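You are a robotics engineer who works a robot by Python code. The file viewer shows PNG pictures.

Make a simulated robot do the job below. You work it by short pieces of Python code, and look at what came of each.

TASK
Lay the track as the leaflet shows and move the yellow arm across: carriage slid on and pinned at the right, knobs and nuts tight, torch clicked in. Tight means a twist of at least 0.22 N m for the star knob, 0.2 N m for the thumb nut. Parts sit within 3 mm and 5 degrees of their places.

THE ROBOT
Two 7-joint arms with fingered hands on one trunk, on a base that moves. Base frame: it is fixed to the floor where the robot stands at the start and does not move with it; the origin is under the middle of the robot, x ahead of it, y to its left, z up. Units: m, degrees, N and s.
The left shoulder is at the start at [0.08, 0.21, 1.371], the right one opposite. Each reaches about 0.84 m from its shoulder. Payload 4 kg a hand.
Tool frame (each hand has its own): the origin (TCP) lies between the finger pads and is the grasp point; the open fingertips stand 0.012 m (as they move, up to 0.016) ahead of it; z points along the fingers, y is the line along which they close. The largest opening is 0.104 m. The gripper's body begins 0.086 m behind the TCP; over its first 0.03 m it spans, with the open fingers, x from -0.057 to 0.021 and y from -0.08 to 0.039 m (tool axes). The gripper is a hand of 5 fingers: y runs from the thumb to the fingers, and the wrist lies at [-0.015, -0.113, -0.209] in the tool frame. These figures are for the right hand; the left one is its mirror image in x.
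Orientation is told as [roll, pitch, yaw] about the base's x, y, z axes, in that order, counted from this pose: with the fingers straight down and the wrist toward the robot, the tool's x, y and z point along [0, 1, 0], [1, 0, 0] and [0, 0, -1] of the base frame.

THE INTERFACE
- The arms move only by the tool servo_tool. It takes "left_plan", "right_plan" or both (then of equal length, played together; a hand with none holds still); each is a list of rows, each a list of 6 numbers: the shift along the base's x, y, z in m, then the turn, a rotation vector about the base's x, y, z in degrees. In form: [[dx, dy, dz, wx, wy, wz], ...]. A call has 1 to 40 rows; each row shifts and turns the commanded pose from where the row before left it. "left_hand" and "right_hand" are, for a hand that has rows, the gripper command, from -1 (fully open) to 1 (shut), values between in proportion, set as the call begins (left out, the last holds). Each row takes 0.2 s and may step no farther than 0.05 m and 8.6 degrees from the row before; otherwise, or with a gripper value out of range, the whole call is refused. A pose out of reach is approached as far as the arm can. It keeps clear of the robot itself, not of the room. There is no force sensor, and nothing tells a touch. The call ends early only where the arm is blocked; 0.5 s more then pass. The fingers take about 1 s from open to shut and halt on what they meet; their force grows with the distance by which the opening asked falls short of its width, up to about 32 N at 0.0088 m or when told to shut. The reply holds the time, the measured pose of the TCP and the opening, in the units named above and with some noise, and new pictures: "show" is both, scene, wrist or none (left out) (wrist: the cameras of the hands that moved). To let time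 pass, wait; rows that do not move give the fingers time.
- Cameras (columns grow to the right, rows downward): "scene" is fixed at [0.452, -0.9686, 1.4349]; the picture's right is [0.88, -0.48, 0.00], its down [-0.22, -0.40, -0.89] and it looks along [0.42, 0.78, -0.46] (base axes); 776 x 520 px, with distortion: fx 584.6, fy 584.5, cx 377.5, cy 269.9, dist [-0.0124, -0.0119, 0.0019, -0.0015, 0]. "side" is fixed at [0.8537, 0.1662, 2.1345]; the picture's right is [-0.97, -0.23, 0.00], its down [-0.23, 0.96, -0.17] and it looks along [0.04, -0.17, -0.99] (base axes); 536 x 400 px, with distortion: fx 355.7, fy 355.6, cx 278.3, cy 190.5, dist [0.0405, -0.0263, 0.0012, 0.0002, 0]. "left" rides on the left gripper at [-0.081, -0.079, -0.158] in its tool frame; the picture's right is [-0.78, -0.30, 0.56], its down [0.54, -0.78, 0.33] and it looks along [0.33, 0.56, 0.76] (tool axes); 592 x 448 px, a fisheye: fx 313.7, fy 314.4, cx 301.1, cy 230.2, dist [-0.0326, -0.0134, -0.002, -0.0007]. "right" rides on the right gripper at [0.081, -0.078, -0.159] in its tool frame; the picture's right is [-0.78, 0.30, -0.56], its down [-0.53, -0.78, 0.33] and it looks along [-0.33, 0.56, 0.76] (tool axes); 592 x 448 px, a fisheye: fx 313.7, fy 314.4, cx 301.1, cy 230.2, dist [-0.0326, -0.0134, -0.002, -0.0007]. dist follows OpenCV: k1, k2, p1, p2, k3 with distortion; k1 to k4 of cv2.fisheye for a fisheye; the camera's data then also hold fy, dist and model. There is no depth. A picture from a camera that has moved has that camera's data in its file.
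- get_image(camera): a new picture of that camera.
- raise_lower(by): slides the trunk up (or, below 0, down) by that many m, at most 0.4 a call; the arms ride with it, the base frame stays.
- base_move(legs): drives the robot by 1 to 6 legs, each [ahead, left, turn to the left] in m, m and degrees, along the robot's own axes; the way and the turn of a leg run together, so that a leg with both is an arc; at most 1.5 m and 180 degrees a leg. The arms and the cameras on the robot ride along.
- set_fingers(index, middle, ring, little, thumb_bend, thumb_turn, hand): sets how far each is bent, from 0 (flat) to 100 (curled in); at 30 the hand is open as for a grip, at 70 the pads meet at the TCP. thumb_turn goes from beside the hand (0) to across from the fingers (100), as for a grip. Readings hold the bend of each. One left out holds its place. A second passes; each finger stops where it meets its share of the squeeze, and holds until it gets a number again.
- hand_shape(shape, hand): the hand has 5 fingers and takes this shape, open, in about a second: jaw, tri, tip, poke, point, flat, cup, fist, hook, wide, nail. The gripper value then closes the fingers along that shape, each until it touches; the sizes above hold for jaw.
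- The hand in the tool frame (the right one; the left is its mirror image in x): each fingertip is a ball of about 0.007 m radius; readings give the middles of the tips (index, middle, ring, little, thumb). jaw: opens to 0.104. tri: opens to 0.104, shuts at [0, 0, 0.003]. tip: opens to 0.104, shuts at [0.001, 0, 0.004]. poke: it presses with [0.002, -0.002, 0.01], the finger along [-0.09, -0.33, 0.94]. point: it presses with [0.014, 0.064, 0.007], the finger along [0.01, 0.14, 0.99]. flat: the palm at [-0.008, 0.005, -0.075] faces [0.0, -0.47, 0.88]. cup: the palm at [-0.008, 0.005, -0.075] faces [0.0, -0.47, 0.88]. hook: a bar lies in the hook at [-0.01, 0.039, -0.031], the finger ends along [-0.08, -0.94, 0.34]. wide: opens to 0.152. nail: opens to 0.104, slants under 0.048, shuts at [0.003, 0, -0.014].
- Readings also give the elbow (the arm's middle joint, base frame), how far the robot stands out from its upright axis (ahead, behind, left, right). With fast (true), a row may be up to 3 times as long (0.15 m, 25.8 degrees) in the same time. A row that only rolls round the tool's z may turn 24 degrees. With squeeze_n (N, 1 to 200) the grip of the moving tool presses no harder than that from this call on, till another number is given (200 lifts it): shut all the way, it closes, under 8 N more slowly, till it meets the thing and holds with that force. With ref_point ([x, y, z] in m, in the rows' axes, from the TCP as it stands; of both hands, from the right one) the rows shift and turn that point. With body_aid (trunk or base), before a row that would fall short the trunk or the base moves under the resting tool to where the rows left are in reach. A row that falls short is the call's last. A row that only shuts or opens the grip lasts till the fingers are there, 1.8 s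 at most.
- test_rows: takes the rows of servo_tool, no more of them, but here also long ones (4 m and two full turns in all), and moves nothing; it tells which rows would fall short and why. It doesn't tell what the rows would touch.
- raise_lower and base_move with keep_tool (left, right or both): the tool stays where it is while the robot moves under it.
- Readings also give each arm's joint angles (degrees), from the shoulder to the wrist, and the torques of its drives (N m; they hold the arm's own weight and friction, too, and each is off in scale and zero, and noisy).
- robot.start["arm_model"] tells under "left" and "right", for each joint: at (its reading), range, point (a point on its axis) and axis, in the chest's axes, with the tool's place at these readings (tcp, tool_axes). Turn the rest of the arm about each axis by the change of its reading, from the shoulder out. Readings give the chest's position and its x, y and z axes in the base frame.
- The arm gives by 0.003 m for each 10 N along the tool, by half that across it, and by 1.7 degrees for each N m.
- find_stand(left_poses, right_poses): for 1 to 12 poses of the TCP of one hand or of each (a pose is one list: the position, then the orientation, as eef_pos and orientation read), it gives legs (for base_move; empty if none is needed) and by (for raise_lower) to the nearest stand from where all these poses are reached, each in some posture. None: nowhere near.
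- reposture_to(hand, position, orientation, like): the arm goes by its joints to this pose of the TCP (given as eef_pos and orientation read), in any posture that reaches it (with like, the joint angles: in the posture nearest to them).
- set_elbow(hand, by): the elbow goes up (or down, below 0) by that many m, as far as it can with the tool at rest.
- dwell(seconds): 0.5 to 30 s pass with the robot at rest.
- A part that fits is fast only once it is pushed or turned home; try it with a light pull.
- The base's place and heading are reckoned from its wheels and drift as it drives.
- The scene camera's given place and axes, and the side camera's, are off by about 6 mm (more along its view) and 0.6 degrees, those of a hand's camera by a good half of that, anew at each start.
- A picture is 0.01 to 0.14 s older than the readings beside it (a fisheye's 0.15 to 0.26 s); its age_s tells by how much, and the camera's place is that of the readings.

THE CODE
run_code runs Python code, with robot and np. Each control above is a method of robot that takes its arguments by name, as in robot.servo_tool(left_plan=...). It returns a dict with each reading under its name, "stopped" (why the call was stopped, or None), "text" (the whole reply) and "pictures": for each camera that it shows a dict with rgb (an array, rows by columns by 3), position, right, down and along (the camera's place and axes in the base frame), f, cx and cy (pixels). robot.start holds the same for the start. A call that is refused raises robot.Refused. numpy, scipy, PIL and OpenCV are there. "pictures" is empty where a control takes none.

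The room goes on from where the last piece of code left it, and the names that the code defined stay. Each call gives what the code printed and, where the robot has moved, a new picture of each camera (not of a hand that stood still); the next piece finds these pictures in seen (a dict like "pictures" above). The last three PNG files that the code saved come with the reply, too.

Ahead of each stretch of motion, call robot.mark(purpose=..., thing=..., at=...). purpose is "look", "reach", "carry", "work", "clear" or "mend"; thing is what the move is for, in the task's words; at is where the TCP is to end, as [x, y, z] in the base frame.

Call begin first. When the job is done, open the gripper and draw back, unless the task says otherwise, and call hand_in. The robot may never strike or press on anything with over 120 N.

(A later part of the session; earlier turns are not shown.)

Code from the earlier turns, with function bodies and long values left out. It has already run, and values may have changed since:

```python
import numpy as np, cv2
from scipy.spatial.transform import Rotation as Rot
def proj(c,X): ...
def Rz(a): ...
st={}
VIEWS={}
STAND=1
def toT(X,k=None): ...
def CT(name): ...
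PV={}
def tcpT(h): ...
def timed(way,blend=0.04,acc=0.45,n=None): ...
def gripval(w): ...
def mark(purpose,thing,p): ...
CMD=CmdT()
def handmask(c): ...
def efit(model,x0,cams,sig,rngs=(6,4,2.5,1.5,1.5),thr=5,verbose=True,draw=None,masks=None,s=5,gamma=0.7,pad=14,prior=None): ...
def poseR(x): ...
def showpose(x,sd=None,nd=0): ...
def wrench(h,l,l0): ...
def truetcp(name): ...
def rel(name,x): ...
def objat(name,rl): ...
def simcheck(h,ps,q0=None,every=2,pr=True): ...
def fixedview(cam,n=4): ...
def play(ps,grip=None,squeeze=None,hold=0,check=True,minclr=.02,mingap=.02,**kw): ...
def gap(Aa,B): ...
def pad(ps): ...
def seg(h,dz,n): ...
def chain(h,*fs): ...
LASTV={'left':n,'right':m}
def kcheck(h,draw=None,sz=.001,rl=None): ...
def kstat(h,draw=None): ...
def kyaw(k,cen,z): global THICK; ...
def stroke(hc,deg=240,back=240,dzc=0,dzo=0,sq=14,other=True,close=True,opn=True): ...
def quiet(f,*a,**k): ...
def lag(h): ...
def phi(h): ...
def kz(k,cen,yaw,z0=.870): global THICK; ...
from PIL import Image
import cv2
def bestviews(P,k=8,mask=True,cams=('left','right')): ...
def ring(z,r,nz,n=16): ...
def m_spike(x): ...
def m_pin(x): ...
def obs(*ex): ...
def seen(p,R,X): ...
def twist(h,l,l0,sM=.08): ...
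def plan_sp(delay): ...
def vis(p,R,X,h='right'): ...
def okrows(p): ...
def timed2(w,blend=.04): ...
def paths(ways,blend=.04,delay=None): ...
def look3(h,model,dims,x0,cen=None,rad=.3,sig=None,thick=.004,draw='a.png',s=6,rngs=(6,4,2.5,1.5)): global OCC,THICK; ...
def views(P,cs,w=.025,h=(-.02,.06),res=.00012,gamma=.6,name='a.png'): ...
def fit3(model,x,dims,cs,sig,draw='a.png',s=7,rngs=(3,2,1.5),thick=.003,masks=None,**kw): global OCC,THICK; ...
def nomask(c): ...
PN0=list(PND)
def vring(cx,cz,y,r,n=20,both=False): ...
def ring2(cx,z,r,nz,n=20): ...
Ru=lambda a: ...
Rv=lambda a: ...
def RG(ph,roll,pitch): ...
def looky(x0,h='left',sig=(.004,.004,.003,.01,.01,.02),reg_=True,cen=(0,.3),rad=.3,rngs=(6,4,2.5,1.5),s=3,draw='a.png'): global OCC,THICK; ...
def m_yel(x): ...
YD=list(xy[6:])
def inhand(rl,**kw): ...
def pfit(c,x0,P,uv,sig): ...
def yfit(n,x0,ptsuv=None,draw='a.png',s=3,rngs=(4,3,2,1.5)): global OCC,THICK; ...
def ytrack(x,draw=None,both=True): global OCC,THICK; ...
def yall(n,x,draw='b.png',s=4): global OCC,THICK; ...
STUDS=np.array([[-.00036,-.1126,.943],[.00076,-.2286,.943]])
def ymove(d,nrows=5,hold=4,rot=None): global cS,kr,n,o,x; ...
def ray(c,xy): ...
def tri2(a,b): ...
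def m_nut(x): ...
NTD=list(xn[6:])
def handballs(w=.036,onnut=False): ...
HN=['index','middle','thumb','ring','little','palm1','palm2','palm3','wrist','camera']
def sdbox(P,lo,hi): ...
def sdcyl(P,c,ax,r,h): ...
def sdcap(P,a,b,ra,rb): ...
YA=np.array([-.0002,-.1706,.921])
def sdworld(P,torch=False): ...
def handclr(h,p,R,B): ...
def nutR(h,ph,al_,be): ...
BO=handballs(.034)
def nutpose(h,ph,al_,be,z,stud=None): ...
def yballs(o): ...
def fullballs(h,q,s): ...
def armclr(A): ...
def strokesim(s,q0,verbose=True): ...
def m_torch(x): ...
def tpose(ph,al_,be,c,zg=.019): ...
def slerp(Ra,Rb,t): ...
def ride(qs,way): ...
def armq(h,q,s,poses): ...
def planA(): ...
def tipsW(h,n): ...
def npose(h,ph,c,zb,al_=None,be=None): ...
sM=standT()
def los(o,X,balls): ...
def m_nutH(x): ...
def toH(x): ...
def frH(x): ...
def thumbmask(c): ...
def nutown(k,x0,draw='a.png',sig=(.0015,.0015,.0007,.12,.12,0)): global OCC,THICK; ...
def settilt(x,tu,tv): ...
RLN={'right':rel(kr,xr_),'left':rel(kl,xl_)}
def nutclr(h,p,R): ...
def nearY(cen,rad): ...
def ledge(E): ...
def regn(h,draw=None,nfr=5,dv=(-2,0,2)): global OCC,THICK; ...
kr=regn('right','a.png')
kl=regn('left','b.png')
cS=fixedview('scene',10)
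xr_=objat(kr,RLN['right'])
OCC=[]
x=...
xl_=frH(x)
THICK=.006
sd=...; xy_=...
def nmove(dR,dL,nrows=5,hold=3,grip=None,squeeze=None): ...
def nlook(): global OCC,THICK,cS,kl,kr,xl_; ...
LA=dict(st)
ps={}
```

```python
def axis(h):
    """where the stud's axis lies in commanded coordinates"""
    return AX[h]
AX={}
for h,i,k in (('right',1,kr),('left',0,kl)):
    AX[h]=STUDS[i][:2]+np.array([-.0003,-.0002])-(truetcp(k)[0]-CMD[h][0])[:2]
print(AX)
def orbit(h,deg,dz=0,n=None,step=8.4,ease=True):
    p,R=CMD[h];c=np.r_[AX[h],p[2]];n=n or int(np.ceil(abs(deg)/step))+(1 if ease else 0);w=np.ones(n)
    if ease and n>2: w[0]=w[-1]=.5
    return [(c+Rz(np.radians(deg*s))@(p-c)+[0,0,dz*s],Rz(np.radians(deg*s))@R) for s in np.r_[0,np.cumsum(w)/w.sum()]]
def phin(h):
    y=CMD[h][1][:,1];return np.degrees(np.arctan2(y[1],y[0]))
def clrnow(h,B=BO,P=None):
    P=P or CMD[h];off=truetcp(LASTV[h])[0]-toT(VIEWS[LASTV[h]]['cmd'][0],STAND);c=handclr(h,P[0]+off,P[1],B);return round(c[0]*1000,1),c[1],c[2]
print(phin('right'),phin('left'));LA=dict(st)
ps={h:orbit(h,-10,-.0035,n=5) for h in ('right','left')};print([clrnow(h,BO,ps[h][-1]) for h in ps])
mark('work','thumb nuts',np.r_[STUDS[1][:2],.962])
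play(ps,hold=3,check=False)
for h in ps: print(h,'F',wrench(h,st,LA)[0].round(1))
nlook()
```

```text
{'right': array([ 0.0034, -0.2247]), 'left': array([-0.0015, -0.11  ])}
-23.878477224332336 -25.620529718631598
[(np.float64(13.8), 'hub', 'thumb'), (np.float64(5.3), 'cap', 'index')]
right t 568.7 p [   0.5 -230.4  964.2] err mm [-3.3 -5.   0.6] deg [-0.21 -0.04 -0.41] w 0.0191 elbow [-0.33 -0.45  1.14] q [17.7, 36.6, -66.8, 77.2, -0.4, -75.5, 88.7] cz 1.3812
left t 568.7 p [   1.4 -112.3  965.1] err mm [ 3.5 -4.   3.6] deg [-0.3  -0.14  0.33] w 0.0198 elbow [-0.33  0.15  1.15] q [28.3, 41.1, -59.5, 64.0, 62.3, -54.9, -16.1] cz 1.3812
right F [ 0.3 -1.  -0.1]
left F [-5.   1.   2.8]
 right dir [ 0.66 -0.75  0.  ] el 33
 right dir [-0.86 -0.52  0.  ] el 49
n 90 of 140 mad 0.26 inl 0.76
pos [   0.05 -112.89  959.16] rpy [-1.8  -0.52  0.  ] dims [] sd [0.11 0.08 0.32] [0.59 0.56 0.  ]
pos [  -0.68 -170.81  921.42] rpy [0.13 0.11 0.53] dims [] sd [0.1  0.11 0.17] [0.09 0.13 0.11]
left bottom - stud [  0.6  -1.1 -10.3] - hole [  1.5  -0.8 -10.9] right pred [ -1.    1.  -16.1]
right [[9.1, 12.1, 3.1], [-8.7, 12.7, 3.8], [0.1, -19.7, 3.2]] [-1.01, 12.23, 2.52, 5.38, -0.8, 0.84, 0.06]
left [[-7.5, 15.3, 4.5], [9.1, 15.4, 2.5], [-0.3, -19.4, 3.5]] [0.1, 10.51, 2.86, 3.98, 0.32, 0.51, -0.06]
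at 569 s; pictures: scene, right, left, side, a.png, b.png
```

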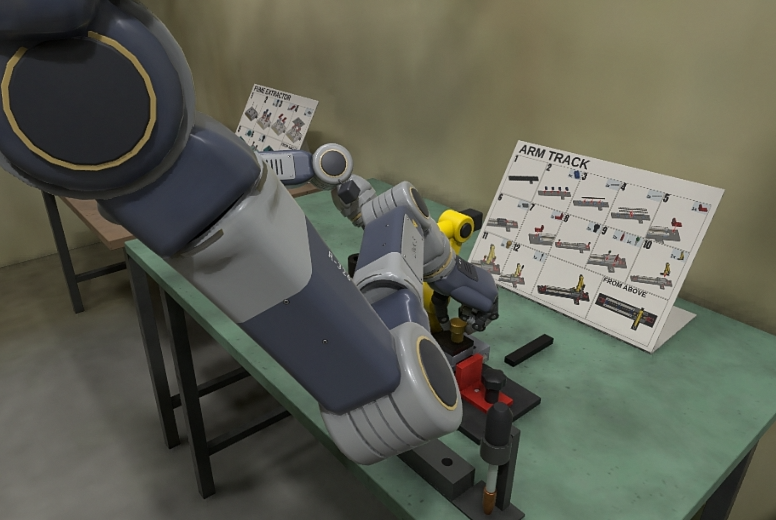

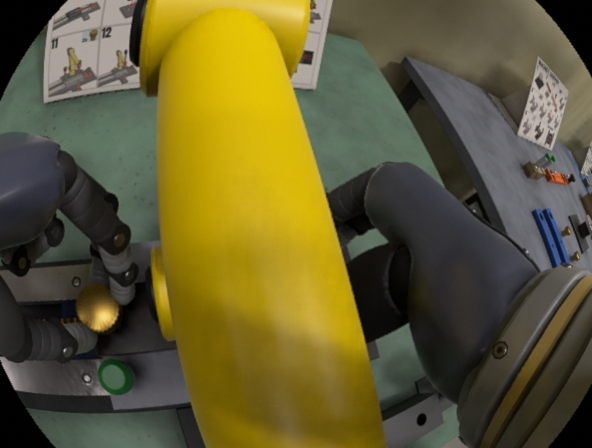

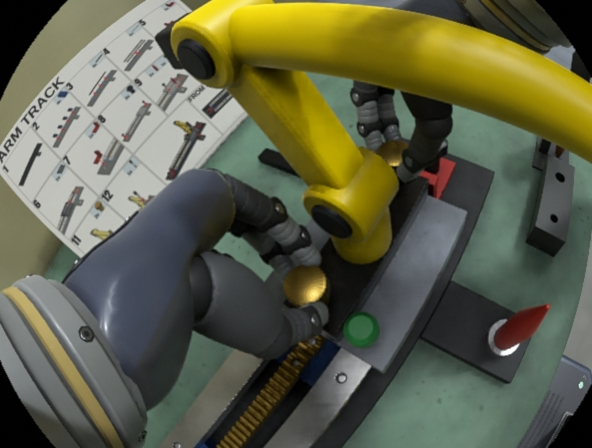

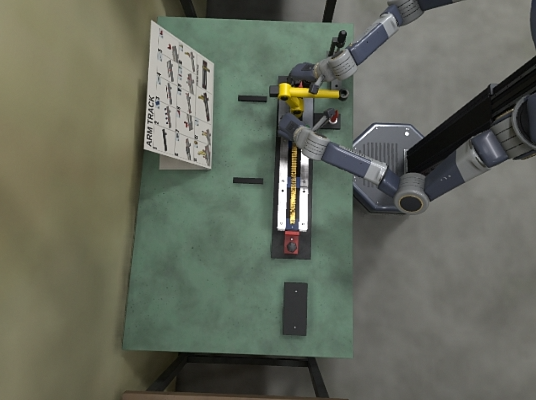

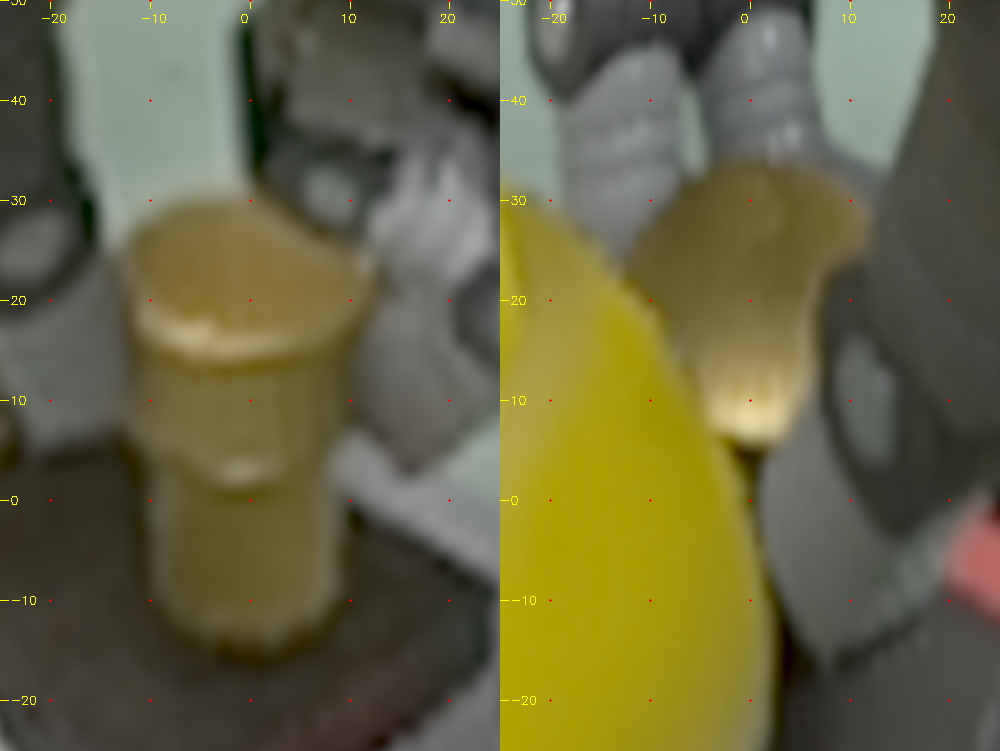

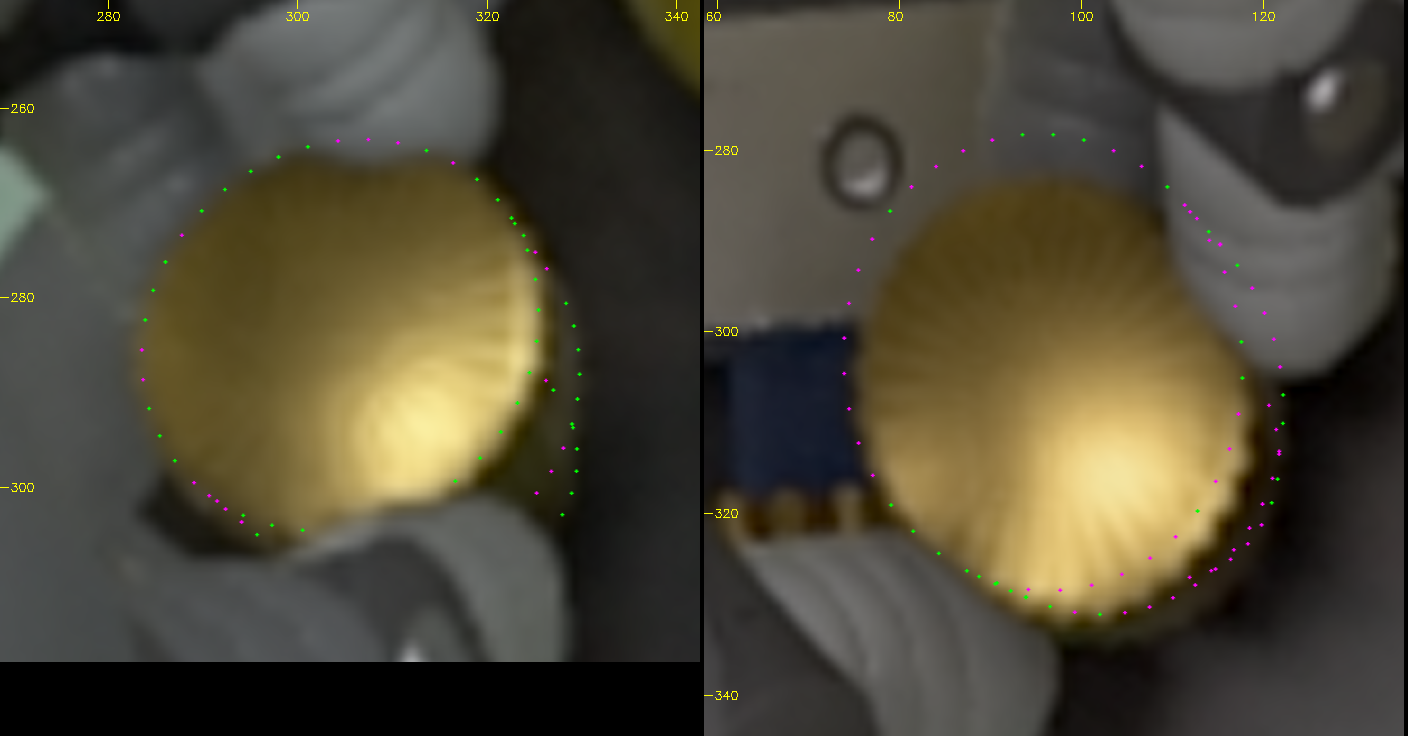

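```python
AL,BE=1,20;HC=np.array([0,-.0003,.0039])
def partclr(h,p,R,B):
    P=p+(B[:,:3]*[1 if h=='right' else -1,1,1])@R.T;D=sdworld(P);M=np.array(list(D.values()))-B[:,3];ks=list(D);o={}
    for i,nm in enumerate(HN):
        m=M[:,B[:,4]==i];o[nm]=(round(m.min()*1000),ks[m.min(1).argmin()])
    return {k:v for k,v in o.items() if v[0]<16}
for h,i in (('right',1),('left',0)):
    for ph in (-50,-45,-40,-35,-20,0,20,30,35,40,45,50):
        print(h,ph,partclr(h,*npose(h,ph,STUDS[i],.9315),BO))
```

```text
right -50 {'thumb': (7, 'hub'), 'wrist': (1, 'fore')}
right -45 {'thumb': (10, 'hub'), 'wrist': (8, 'ring')}
right -40 {'thumb': (13, 'hub'), 'wrist': (15, 'ring')}
right -35 {'thumb': (15, 'hub')}
right -20 {'middle': (15, 'foot')}
right 0 {'middle': (15, 'foot')}
right 20 {'index': (14, 'hub'), 'middle': (15, 'foot')}
right 30 {'index': (8, 'hub'), 'middle': (15, 'foot')}
right 35 {'index': (6, 'hub'), 'middle': (15, 'foot')}
right 40 {'index': (4, 'hub'), 'middle': (15, 'foot')}
right 45 {'index': (2, 'hub'), 'middle': (15, 'foot')}
right 50 {'index': (-1, 'hub'), 'middle': (15, 'foot')}
left -50 {'index': (-1, 'hub'), 'middle': (15, 'foot'), 'thumb': (15, 'pin')}
left -45 {'index': (1, 'hub'), 'middle': (15, 'foot'), 'thumb': (13, 'pin')}
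left -40 {'index': (3, 'hub'), 'middle': (15, 'foot'), 'thumb': (12, 'pin')}
left -35 {'index': (6, 'hub'), 'middle': (15, 'foot'), 'thumb': (10, 'pin')}
left -20 {'index': (13, 'hub'), 'middle': (15, 'foot'), 'thumb': (7, 'pin')}
left 0 {'middle': (15, 'foot'), 'thumb': (6, 'pin')}
left 20 {'middle': (15, 'foot'), 'thumb': (8, 'pin')}
left 30 {'middle': (15, 'foot'), 'thumb': (10, 'pin')}
left 35 {'middle': (15, 'foot'), 'thumb': (11, 'pin')}
left 40 {'thumb': (12, 'pin')}
left 45 {'thumb': (10, 'hub'), 'wrist': (10, 'ring')}
left 50 {'thumb': (8, 'hub'), 'wrist': (3, 'ring')}
at 569 s; pictures: none, as the robot has not moved
```

```python
RNG={'right':(36,-43),'left':(43,-36)};SI={'right':1,'left':0};STC=STUDS[:,:2]+np.array([-.0003,-.0002])
OFFS={'right':np.array([-.003,-.0046,.0005]),'left':np.array([.0015,-.0028,.0025])}
DRS={h:np.eye(3) for h in OFFS}
ZN={'right':.9347,'left':.9350}
def cpose(h,ph,zb=None):
    p,R=npose(h,ph,STC[SI[h]],ZN[h] if zb is None else zb);return p-OFFS[h],R
def sweep(h,a,b,za=None,zb=None,n=10):
    w=np.ones(n);w[0]=w[-1]=.7;za=ZN[h] if za is None else za;zb=za if zb is None else zb
    return [cpose(h,a+(b-a)*s,za+(zb-za)*s) for s in np.r_[0,np.cumsum(w)/w.sum()]]
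def blendin(h,P,m=4):
    """take the present command smoothly onto path P"""
    p0,R0=CMD[h];dp=p0-P[0][0];dR=Rot.from_matrix(R0@P[0][1].T).as_rotvec()
    return [(p+dp*max(0,1-i/m),Rot.from_rotvec(dR*max(0,1-i/m)).as_matrix()@R) for i,(p,R) in enumerate(P)]
ps={h:[CMD[h]]*3+blendin(h,sweep(h,phin(h),RNG[h][0],n=11),6) for h in ('right','left')}
print([okrows(p) for p in ps.values()],[[round(1000*handclr(h,P[0]+OFFS[h],P[1],BO)[0]) for P in ps[h]] for h in ps])
Q={h:quiet(simcheck,h,ps[h]) for h in ps};print([round(1000*gap(fullballs('left',a[4],sM)[0],fullballs('right',b[4],sM)[0])) for a,b in zip(Q['left'],Q['right'])])
assert all(okrows(p) for p in ps.values())
play(ps,grip={h:gripval(.035) for h in ps},squeeze=200,hold=3,check=False)
kr=regn('right','a.png');kl=regn('left','b.png')
for h in ps: print(h,'offset',((truetcp(LASTV[h])[0]-CMD[h][0])*1000).round(1),st[h+'_width'])
```

```text
[np.True_, np.True_] [[14, 14, 14, 14, 17, 18, 18, 18, 18, 18, 18, 15, 11, 8, 6], [6, 6, 6, 6, 8, 10, 10, 9, 10, 10, 10, 11, 12, 14, 11]]
[52, 52, 52, 50, 47, 44, 43, 42, 42, 42, 42, 43, 46, 48]
right t 573.9 p [   2.  -230.6  963.6] err mm [-2.5 -5.6  0.7] deg [ 0.2  -0.1  -0.39] w 0.036 elbow [-0.3  -0.51  1.19] q [31.5, 50.0, -74.6, 60.8, 76.3, -50.1, -14.1] cz 1.3816
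left t 573.9 p [  -2.5 -111.   963.5] err mm [ 0.3 -2.2  2.3] deg [ 0.34 -0.36  0.31] w 0.0359 elbow [-0.36  0.08  1.11] q [8.8, 27.4, -51.6, 77.8, -14.8, -75.1, 94.9] cz 1.3816
n 359 of 428 mad 0.1 inl 0.87
R265 [   0.4 -230.5  964.7] cmd [ 4.1  5.4 -1.9] [-0.37  0.63  0.35] cam [-0.1  0.6 -0.1] [-0.09  0.48 -0.08] read [ 1.6 -0.2 -1.1] [-0.17  0.52 -0.04]
n 77 of 106 mad 0.09 inl 0.97
L266 [  -1.7 -113.6  959. ] cmd [-1.2  4.8  2.1] [-0.09  0.45 -0.44] cam [0.7 2.1 4.7] [ 0.17  0.17 -0.12] read [-0.9  2.6  4.5] [ 0.25  0.09 -0.13]
right offset [-4.1 -5.4  1.9] 0.036
left offset [ 1.2 -4.8 -2.1] 0.0359
at 574 s; pictures: scene, right, left, side, a.png, b.png
```

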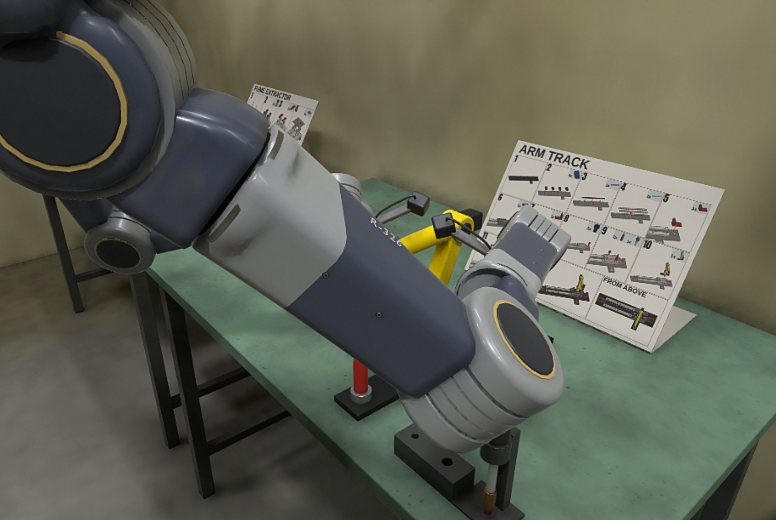

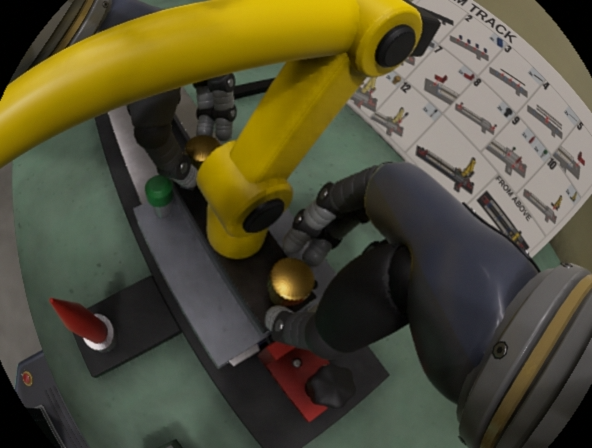

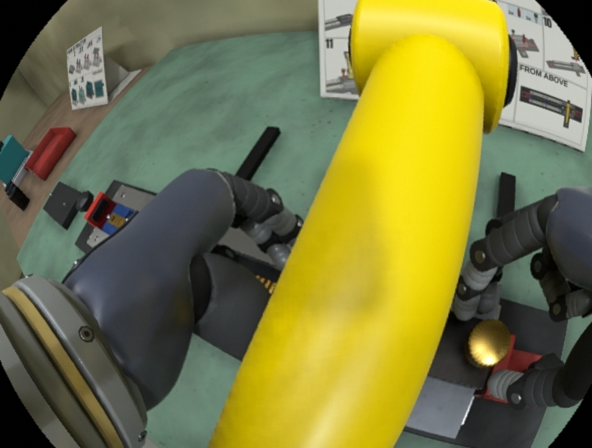

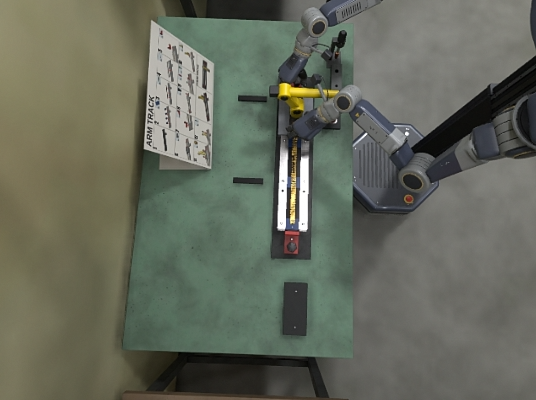

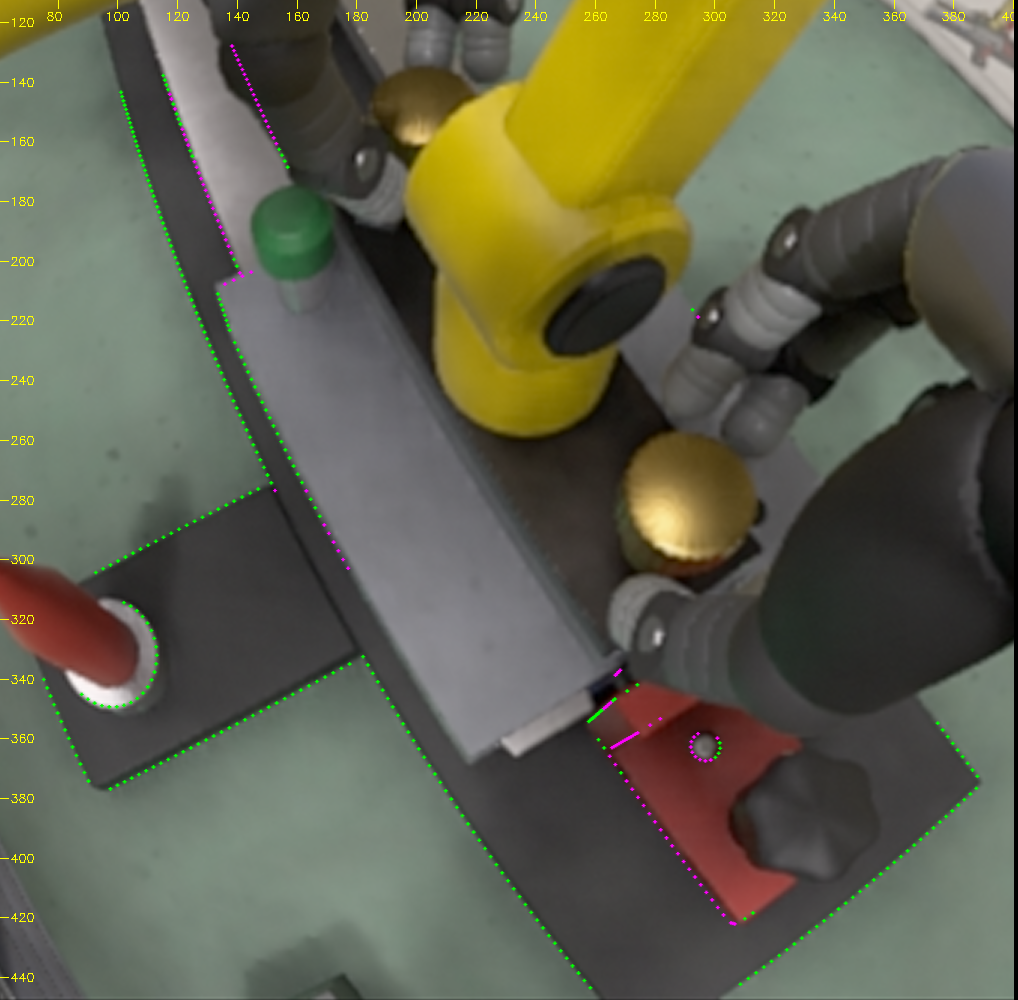

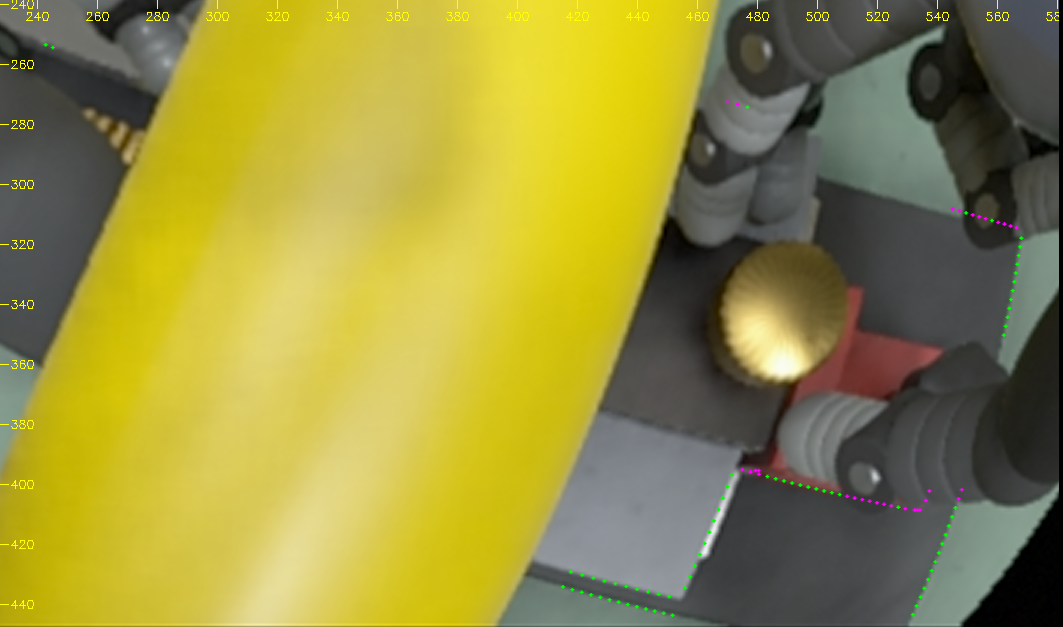

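```python
PV[kl]=np.r_[-.0015,.0005,-.0003,0,0,0]
def fingermask(c,hs=('left','right'),grow=1.5):
    m=np.zeros(np.asarray(c['rgb']).shape[:2],np.uint8)
    for h in hs:
        p,R=tcpT(h);B=handballs(st[h+'_width'] if st[h+'_width']>.03 else .027,onnut=st[h+'_width']<.03);B=B[B[:,4]<5];P=p+RDO[h]+(B[:,:3]*[1 if h=='right' else -1,1,1])@R.T
        for X,r in zip(P,B[:,3]):
            if (X-c['position'])@c['along']<.02: continue
            uv=proj(c,X[None])[0];cv2.circle(m,(int(round(uv[0])),int(round(uv[1]))),int(r*c['f']/np.linalg.norm(X-c['position'])+grow),1,-1)
    return m>0
RDO={'right':np.array([-.001,.0002,.0005]),'left':np.array([-.0008,-.0016,-.0007])}
def nutz(k,i,z0,draw=None,lat=.00015):
    global THICK,OCC
    c=CT(k) if isinstance(k,str) else k;THICK=.002;OCC=[];m=fingermask(c,grow=0).astype(np.uint8)
    P=np.vstack([np.c_[np.zeros(9),np.linspace(-.0215,.0215,9),np.full(9,.0633)]+[.0225*np.cos(t),0,.0225*np.sin(t)] for t in np.linspace(0,6.3,24)])+YA
    if abs(c['position'][1]-YA[1])>.03 and (c['position'][1]-YA[1])*(STC[i][1]-YA[1])<0: cv2.fillConvexPoly(m,cv2.convexHull(proj(c,P).astype(np.int32)),1)
    x,sd=efit(m_nut,np.r_[STC[i],z0,0,0,0,NTD],[c],[lat,lat,.003,.004,.004,0]+[0]*4,rngs=(3,2,1.5,1.2),thr=2.5,masks=[m>0],draw=draw,s=10,verbose=False)
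    return round(x[2]*1000,1),round(sd[2]*1000,1),((x[:2]-STC[i])*1000).round(1).tolist(),round(float(LASTINL))
print('right nut',nutz(kr,1,.9347,'a.png'),'left nut',nutz(kr,0,.935,'b.png'))
im=np.array(CT(kr)['rgb']).astype(np.uint8).copy();im=cv2.resize(im[90:210,140:260],None,fx=8,fy=8,interpolation=cv2.INTER_CUBIC)
p,R=tcpT('left');T3=p+np.array(st['left_fingertips'])[[0,1,4]]@R.T
for X in T3:
    uv=(proj(CT(kr),X[None])[0]-[140,90]+.5)*8;cv2.circle(im,(int(uv[0]),int(uv[1])),int(8*.007*313/np.linalg.norm(X-CT(kr)['position'])),(0,255,0),1)
Image.fromarray(im).save('c.png');print(((T3-np.r_[STC[0],.935])*1000).round(1),((tipsW('right',kr)-np.r_[STC[1],.9347])*1000).round(1))
```

```text
right nut (np.float64(936.3), np.float64(0.4), [-0.1, 0.2], 55) left nut (np.float64(936.7), np.float64(0.3), [-0.0, 0.0], 21)
[[ 22.7  11.7  27.1]
 [ 10.   23.2  22.1]
 [-20.3 -16.8  27.1]] [[ 13.5  21.2  28.4]
 [ 24.3   7.7  24.5]
 [-21.5 -15.5  27.1]]
at 574 s; pictures: a.png, b.png, c.png
```

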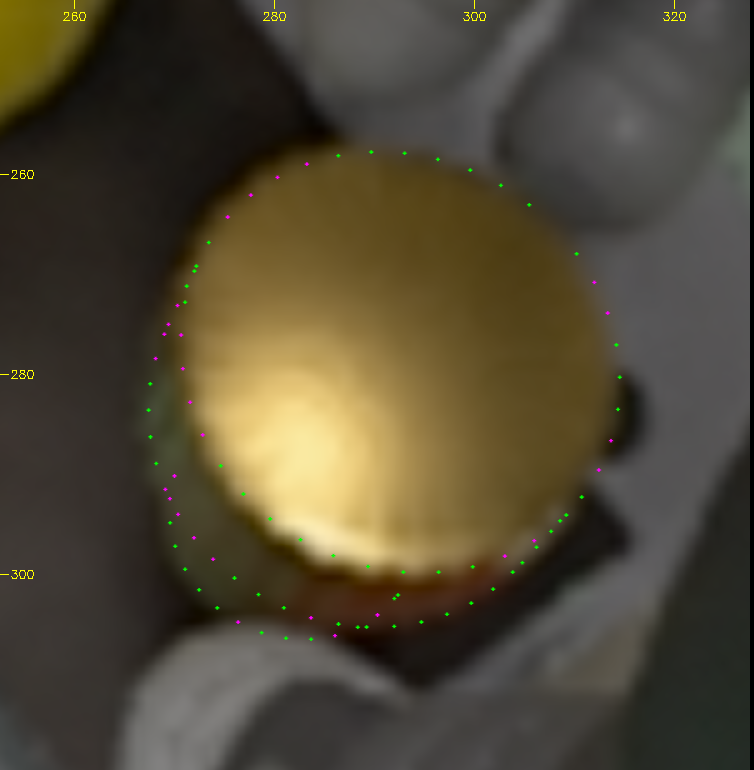

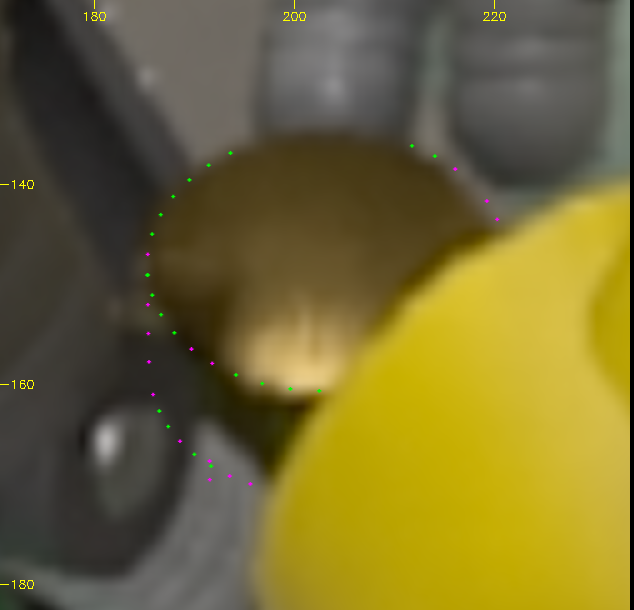

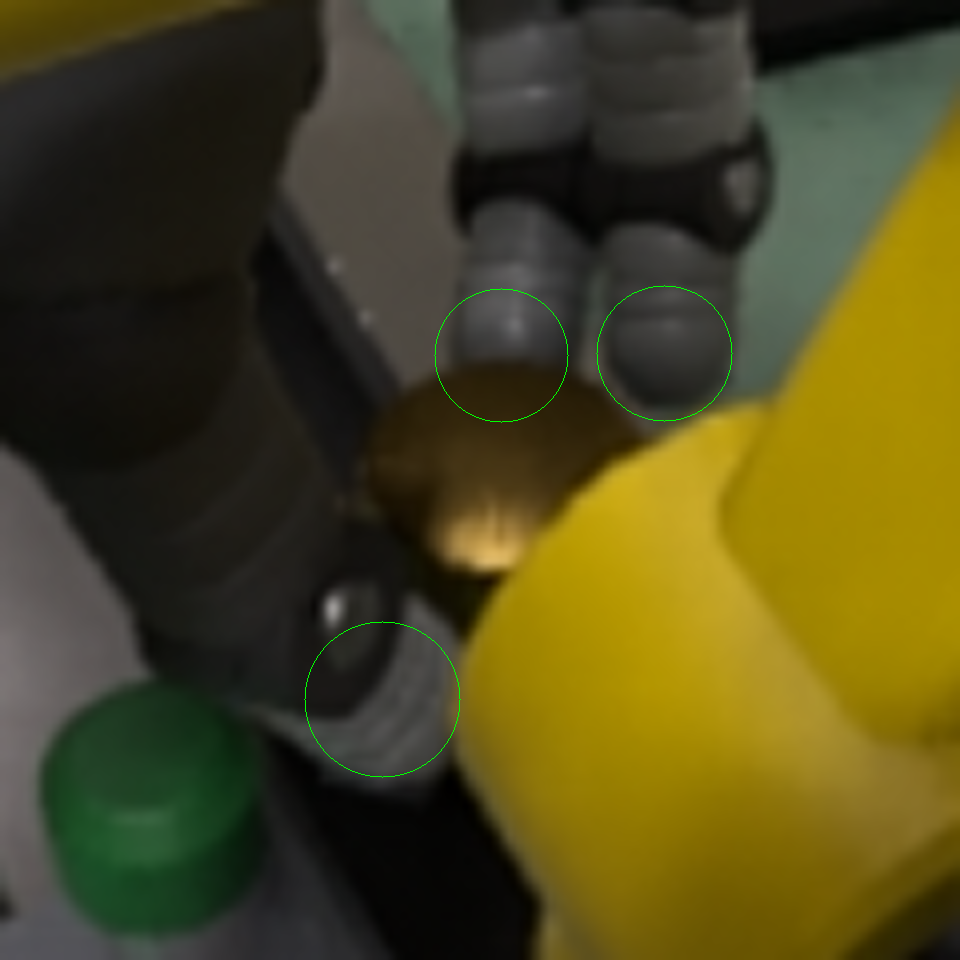

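```python
OFFS['right']=np.array([-.0033,-.005,.001]);ZN={'right':.9358,'left':.9358};OFFS['left']=np.array([.0012,-.0028,.0022])
TURN={'right':10,'left':10};NLOG=[]
def errs(h):
    p,R=tcpT(h);return ((p-CMD[h][0]-OFFS[h])*1000).round(1).tolist(),np.degrees(Rot.from_matrix(R@CMD[h][1].T).as_rotvec()).round(2).tolist()
def tipsN(h): return np.round(np.array(st[h+'_fingertips'])[[0,1,4]]*1000,1).tolist()
def nturn(hs=('right','left'),sq=12,feed=.00027,deg=None,nrows=10,wait=3,hold=1):
    ps={}
    for h in hs:
        a=phin(h) if deg else RNG[h][0];b=a-deg if deg else RNG[h][1]
        ps[h]=[CMD[h]]*wait+blendin(h,sweep(h,a,b,ZN[h],ZN[h]-feed,n=nrows),3);ZN[h]-=feed;TURN[h]+=a-b
    r=quiet(play,ps,grip={h:1 for h in hs} if wait else None,squeeze=sq,hold=hold,check=False);assert r is not None
    NLOG.append(('turn',dict(TURN),dict(st)))
    for h in hs: print('turn',h[0],round(TURN[h]),*errs(h),tipsN(h),'t7',st[h+'_joint torques'][6],'t',st['t'])
def nback(hs=('right','left'),hold=0,verbose=False):
    ps={h:[CMD[h]]*2+blendin(h,sweep(h,phin(h),RNG[h][0],n=10),4) for h in hs}
    r=quiet(play,ps,grip={h:gripval(.035) for h in hs},squeeze=200,hold=hold,check=False);assert r is not None
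    NLOG.append(('back',dict(TURN),dict(st)))
    if verbose:
        for h in hs: print('back',h[0],*errs(h),st[h+'_width'])
def ncheck(draw=True):
    global kr
    kr=quiet(regn,'right',dv=(0,),nfr=6);a=nutz(kr,1,ZN['right']+.0005,'a.png' if draw else None);b=nutz(kr,0,ZN['left']+.0005,'b.png' if draw else None)
    print('z right',a,'left',b,'ZN',{h:round(1000*z,1) for h,z in ZN.items()},'cam tcp',(truetcp(kr)[0]*1000).round(1),'read',(tcpT('right')[0]*1000).round(1));return a,b
print([phin(h) for h in ('right','left')],[okrows(sweep(h,*RNG[h])) for h in RNG])
nturn(feed=.0006);nback(verbose=True)
for h in ZN: ZN[h]+=.0003
nturn();nback();nturn();nback(hold=3,verbose=True);ncheck()
```

```text
[np.float64(36.0), np.float64(43.0)] [np.True_, np.True_]
turn r 89 [-2.0, -0.3, 0.4] [-0.07, -0.07, -0.59] [[8.2, 15.5, 4.1], [-8.5, 16.1, 2.9], [-0.5, -18.3, 2.6]] t7 0.2 t 578.0
turn l 89 [0.6, -1.1, -0.1] [-0.01, -0.36, 0.11] [[-9.3, 14.9, 3.9], [9.1, 14.9, 3.1], [0.3, -19.1, 2.1]] t7 -0.17 t 578.0
back r [-0.8, -0.2, -0.2] [0.12, -0.16, -0.39] 0.0352
back l [1.4, 1.2, -0.3] [0.2, -0.36, 0.31] 0.0352
turn r 168 [-1.1, -0.6, 0.4] [0.15, -0.28, -0.4] [[8.7, 16.6, 4.3], [-9.7, 15.9, 3.9], [-0.4, -17.8, 2.6]] t7 0.22 t 586.1
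turn l 168 [-0.8, -0.7, -0.1] [0.07, -0.42, 0.3] [[-9.1, 15.2, 4.6], [9.1, 14.9, 4.2], [0.3, -19.4, 2.8]] t7 -0.02 t 586.1
turn r 247 [-0.4, -1.7, 1.9] [-0.06, -0.21, -0.29] [[8.7, 14.9, 3.8], [-10.2, 15.0, 3.9], [-0.7, -20.3, 2.8]] t7 0.05 t 593.7
turn l 247 [0.2, -0.8, -0.2] [-0.09, -0.3, 0.31] [[-8.9, 14.4, 4.3], [9.6, 13.6, 2.7], [-0.6, -20.5, 3.2]] t7 -0.13 t 593.7
back r [-0.1, 0.7, 1.0] [-0.22, -0.04, -0.39] 0.0366
back l [-1.1, 0.9, 0.6] [-0.0, -0.14, 0.21] 0.0353
z right (np.float64(936.1), np.float64(0.4), [-0.1, 0.3], 43) left (np.float64(936.1), np.float64(0.3), [-0.1, 0.0], 15) ZN {'right': 935.0, 'left': 935.0} cam tcp [   1.  -229.1  964.7] read [   1.5 -229.   964.6]
at 598 s; pictures: scene, side, a.png, b.png
```

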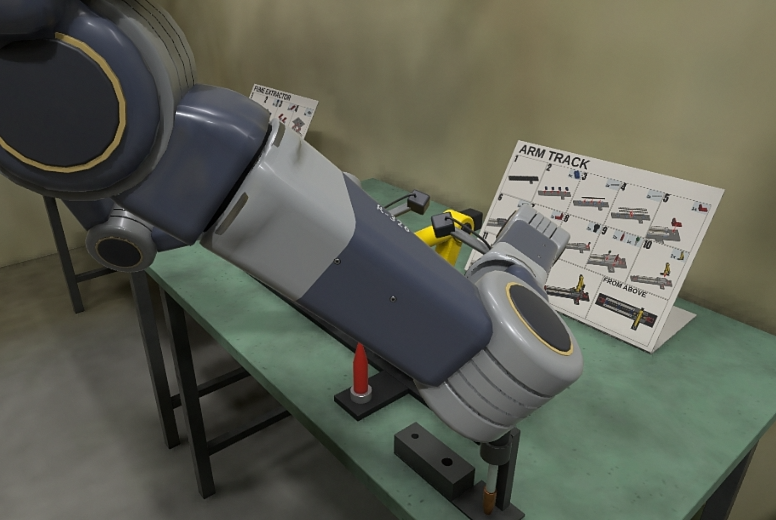

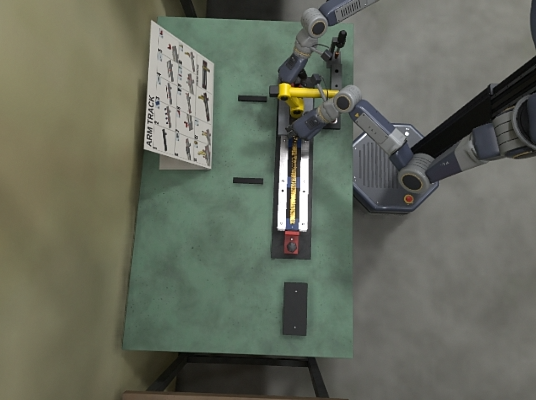

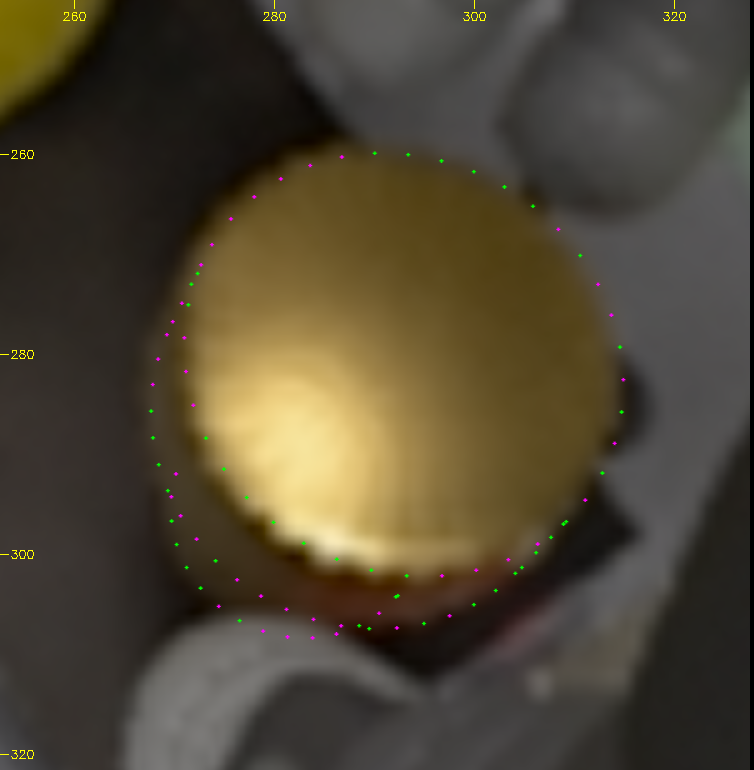

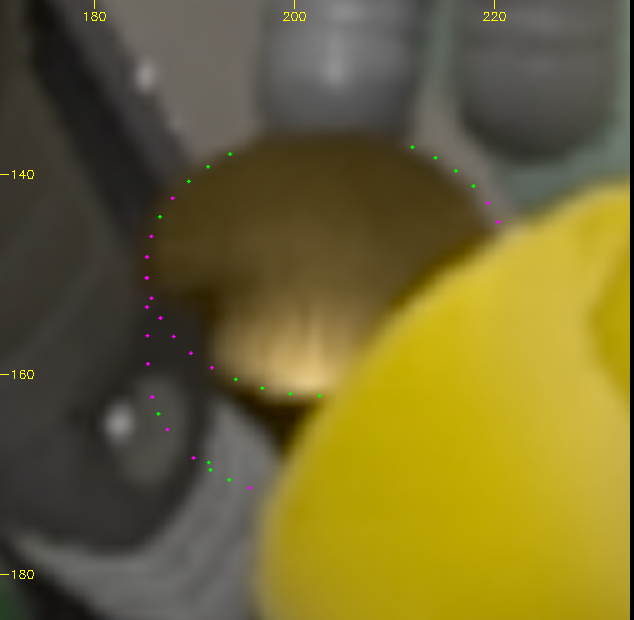

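```python
def elb(): return {h:(toT(np.array(st[h+'_elbow']),STAND).round(3).tolist(),st[h+'_joint angles']) for h in ('right','left')}
print(elb());OFFS['right'][2]=.0016
for i in range(4):
    nturn(feed=.00025);nback(hold=3 if i==3 else 0,verbose=i==3)
ncheck();print(elb())
```

```text
{'right': ([-0.296, -0.518, 1.202], [31.9, 52.9, -79.7, 60.6, 80.3, -47.6, -13.1]), 'left': ([-0.362, 0.079, 1.112], [9.5, 27.9, -52.6, 78.0, -13.8, -75.3, 95.0])}
turn r 326 [0.1, -0.1, 0.6] [-0.06, -0.21, -0.49] [[8.3, 14.4, 3.6], [-10.1, 14.0, 3.5], [-0.9, -18.9, 3.0]] t7 0.09 t 601.8
turn l 326 [0.3, 0.3, 1.5] [-0.12, -0.16, 0.11] [[-9.0, 14.8, 3.9], [9.4, 14.5, 2.7], [-0.2, -20.1, 2.4]] t7 -0.15 t 601.8
turn r 405 [-0.3, 1.1, 1.1] [-0.14, -0.0, -0.49] [[10.5, 14.3, 4.5], [-10.1, 15.3, 2.8], [-1.3, -19.0, 2.8]] t7 0.08 t 609.0
turn l 405 [-1.5, -1.9, 1.6] [-0.17, -0.74, 0.41] [[-9.5, 14.5, 5.2], [9.2, 15.1, 3.7], [-0.9, -20.1, 2.6]] t7 -0.14 t 609.0
turn r 484 [0.2, 0.3, 1.0] [-0.2, -0.5, -0.69] [[8.2, 14.7, 4.4], [-9.3, 15.1, 2.3], [-0.3, -19.1, 2.7]] t7 0.0 t 617.0
turn l 484 [-1.2, 0.1, 1.3] [-0.01, -0.36, 0.21] [[-9.6, 14.5, 4.0], [8.8, 13.8, 3.1], [-0.6, -18.9, 2.9]] t7 -0.15 t 617.0
turn r 563 [-0.5, 0.1, 0.8] [0.22, -0.21, -0.5] [[9.4, 15.3, 4.3], [-8.7, 15.6, 2.6], [-0.8, -19.4, 3.4]] t7 0.06 t 624.3
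turn l 563 [-0.3, -1.4, 1.2] [-0.19, -0.6, 0.21] [[-8.9, 15.5, 4.0], [8.3, 15.0, 3.2], [-0.6, -20.2, 2.9]] t7 -0.24 t 624.3
back r [0.1, 1.4, 1.1] [-0.24, -0.18, -0.59] 0.0367
back l [0.1, 0.7, 2.1] [0.07, -0.07, 0.21] 0.0347
z right (np.float64(935.2), np.float64(0.5), [-0.1, 0.2], 45) left (np.float64(935.5), np.float64(0.3), [-0.0, 0.0], 12) ZN {'right': 934.0, 'left': 934.0} cam tcp [   0.6 -229.3  963.9] read [   1.6 -228.2  963.7]
{'right': ([-0.282, -0.534, 1.223], [32.6, 58.0, -89.2, 61.0, 88.1, -42.1, -11.6]), 'left': ([-0.355, 0.089, 1.116], [12.0, 29.8, -57.5, 77.9, -11.7, -75.9, 97.2])}
at 628 s; pictures: scene, side, a.png, b.png
```

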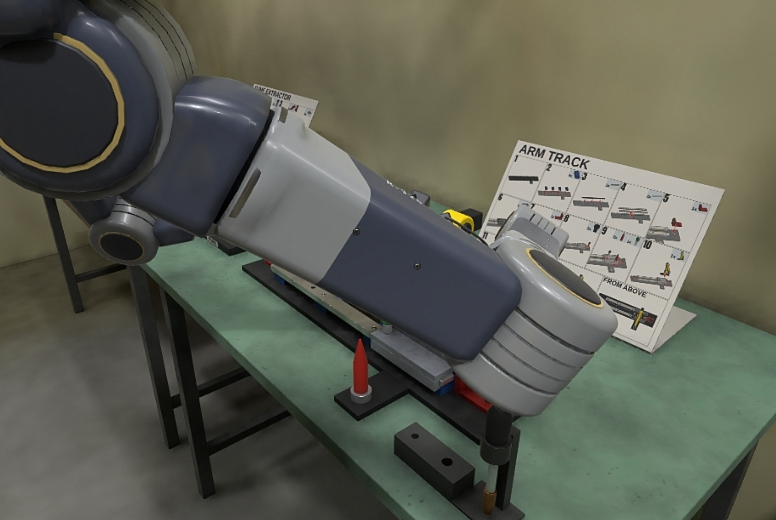

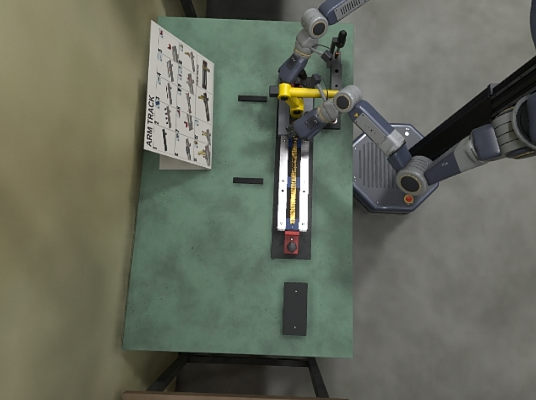

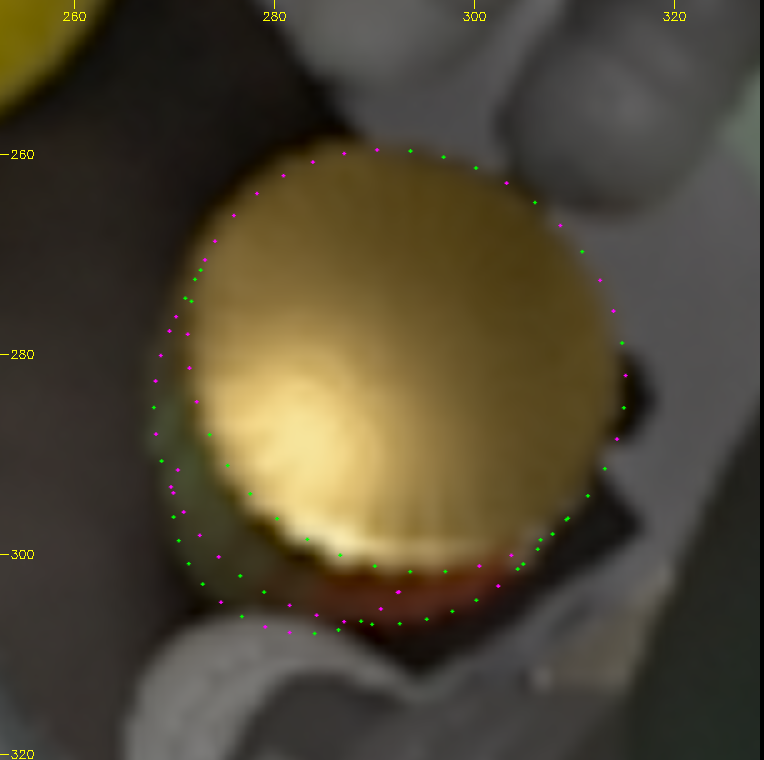

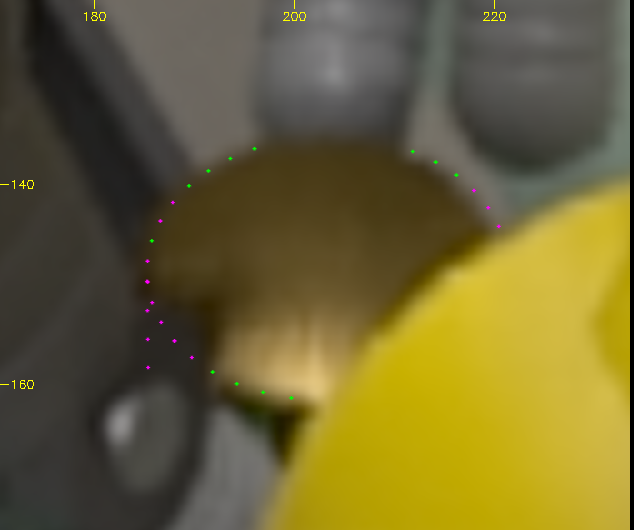

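```python
BASE={'right':-.48,'left':.24}
def binding(h):
    e=errs(h)[1][2]-BASE[h];t=np.array(st[h+'_fingertips'])*1000;s=1 if h=='right' else -1
    return e>.5 or abs(t[4,0])>3.2 or abs(t[0,1]-t[1,1])>3.6
def cycles(k,feed=.0002,hs=('right','left')):
    for i in range(k):
        nturn(hs,feed=feed)
        b=[h for h in hs if binding(h)]
        if b: print('BINDING',b);return b
        nback(hs,hold=3 if i==k-1 else 0,verbose=i==k-1)
    ncheck();print(elb())
cycles(6)
```

```text
turn r 642 [-0.9, -0.8, 1.8] [-0.06, -0.21, -0.49] [[9.7, 13.8, 3.0], [-9.6, 14.5, 2.8], [-1.3, -19.4, 3.2]] t7 0.07 t 632.1
turn l 642 [1.5, 0.4, 2.0] [-0.09, -0.3, 0.21] [[-10.4, 13.5, 4.5], [8.8, 14.3, 4.0], [-0.7, -20.1, 2.7]] t7 -0.12 t 632.1
turn r 721 [-0.8, -0.6, 2.1] [0.08, -0.21, -0.19] [[7.4, 15.0, 3.5], [-9.3, 15.0, 3.4], [-0.7, -19.4, 3.5]] t7 0.04 t 639.7
turn l 721 [-0.8, -1.0, 2.6] [-0.06, -0.08, 0.31] [[-8.4, 14.6, 3.2], [7.0, 16.3, 2.9], [-1.2, -19.0, 3.6]] t7 -0.18 t 639.7
turn r 800 [0.1, -0.5, 1.6] [0.01, -0.28, -0.59] [[9.2, 15.2, 3.6], [-9.0, 14.9, 4.0], [-1.3, -19.0, 2.7]] t7 0.07 t 647.2
turn l 800 [-0.2, 0.4, 1.7] [-0.12, -0.16, 0.21] [[-7.8, 15.1, 3.8], [9.5, 15.9, 3.1], [-0.1, -19.0, 1.8]] t7 -0.14 t 647.2
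turn r 879 [-0.8, 0.6, 1.0] [-0.06, -0.21, -0.49] [[9.0, 15.0, 4.3], [-9.0, 14.9, 3.2], [-0.2, -18.7, 2.6]] t7 0.03 t 655.0
turn l 879 [2.2, 0.8, 1.9] [-0.01, -0.36, 0.51] [[-9.6, 16.0, 4.1], [9.3, 14.1, 3.8], [-1.4, -18.6, 2.9]] t7 -0.12 t 655.0
turn r 958 [0.6, 0.6, 1.5] [0.0, 0.0, -0.19] [[8.8, 13.7, 3.4], [-10.6, 14.7, 4.1], [-0.5, -19.0, 3.3]] t7 0.11 t 662.9
turn l 958 [0.9, 0.7, 2.7] [-0.29, -0.4, 0.11] [[-8.3, 15.3, 4.2], [10.1, 14.2, 3.9], [-0.2, -20.0, 2.6]] t7 -0.12 t 662.9
turn r 1037 [0.6, 0.2, 1.8] [0.0, -0.14, -0.09] [[8.5, 15.5, 3.6], [-9.4, 15.1, 3.6], [-0.4, -19.0, 2.1]] t7 0.11 t 670.4
turn l 1037 [-0.7, 0.3, 1.4] [0.01, -0.5, 0.2] [[-9.1, 15.2, 3.7], [8.9, 14.5, 3.8], [-1.5, -19.0, 2.4]] t7 -0.04 t 670.4
back r [0.3, 0.2, 2.7] [0.36, 0.01, -0.3] 0.0357
back l [0.2, 0.8, 3.1] [0.07, -0.07, 0.41] 0.034
z right (np.float64(933.6), np.float64(0.4), [-0.1, 0.3], 45) left (np.float64(934.6), np.float64(0.3), [-0.0, 0.0], 13) ZN {'right': 932.8, 'left': 932.8} cam tcp [   0.7 -229.4  964.5] read [   1.8 -229.5  964.1]
{'right': ([-0.265, -0.536, 1.259], [31.8, 65.0, -101.0, 60.4, 102.6, -35.2, -14.3]), 'left': ([-0.341, 0.099, 1.128], [15.1, 32.7, -64.6, 77.6, -8.4, -76.4, 101.1])}
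at 674 s; pictures: scene, side, a.png, b.png
```

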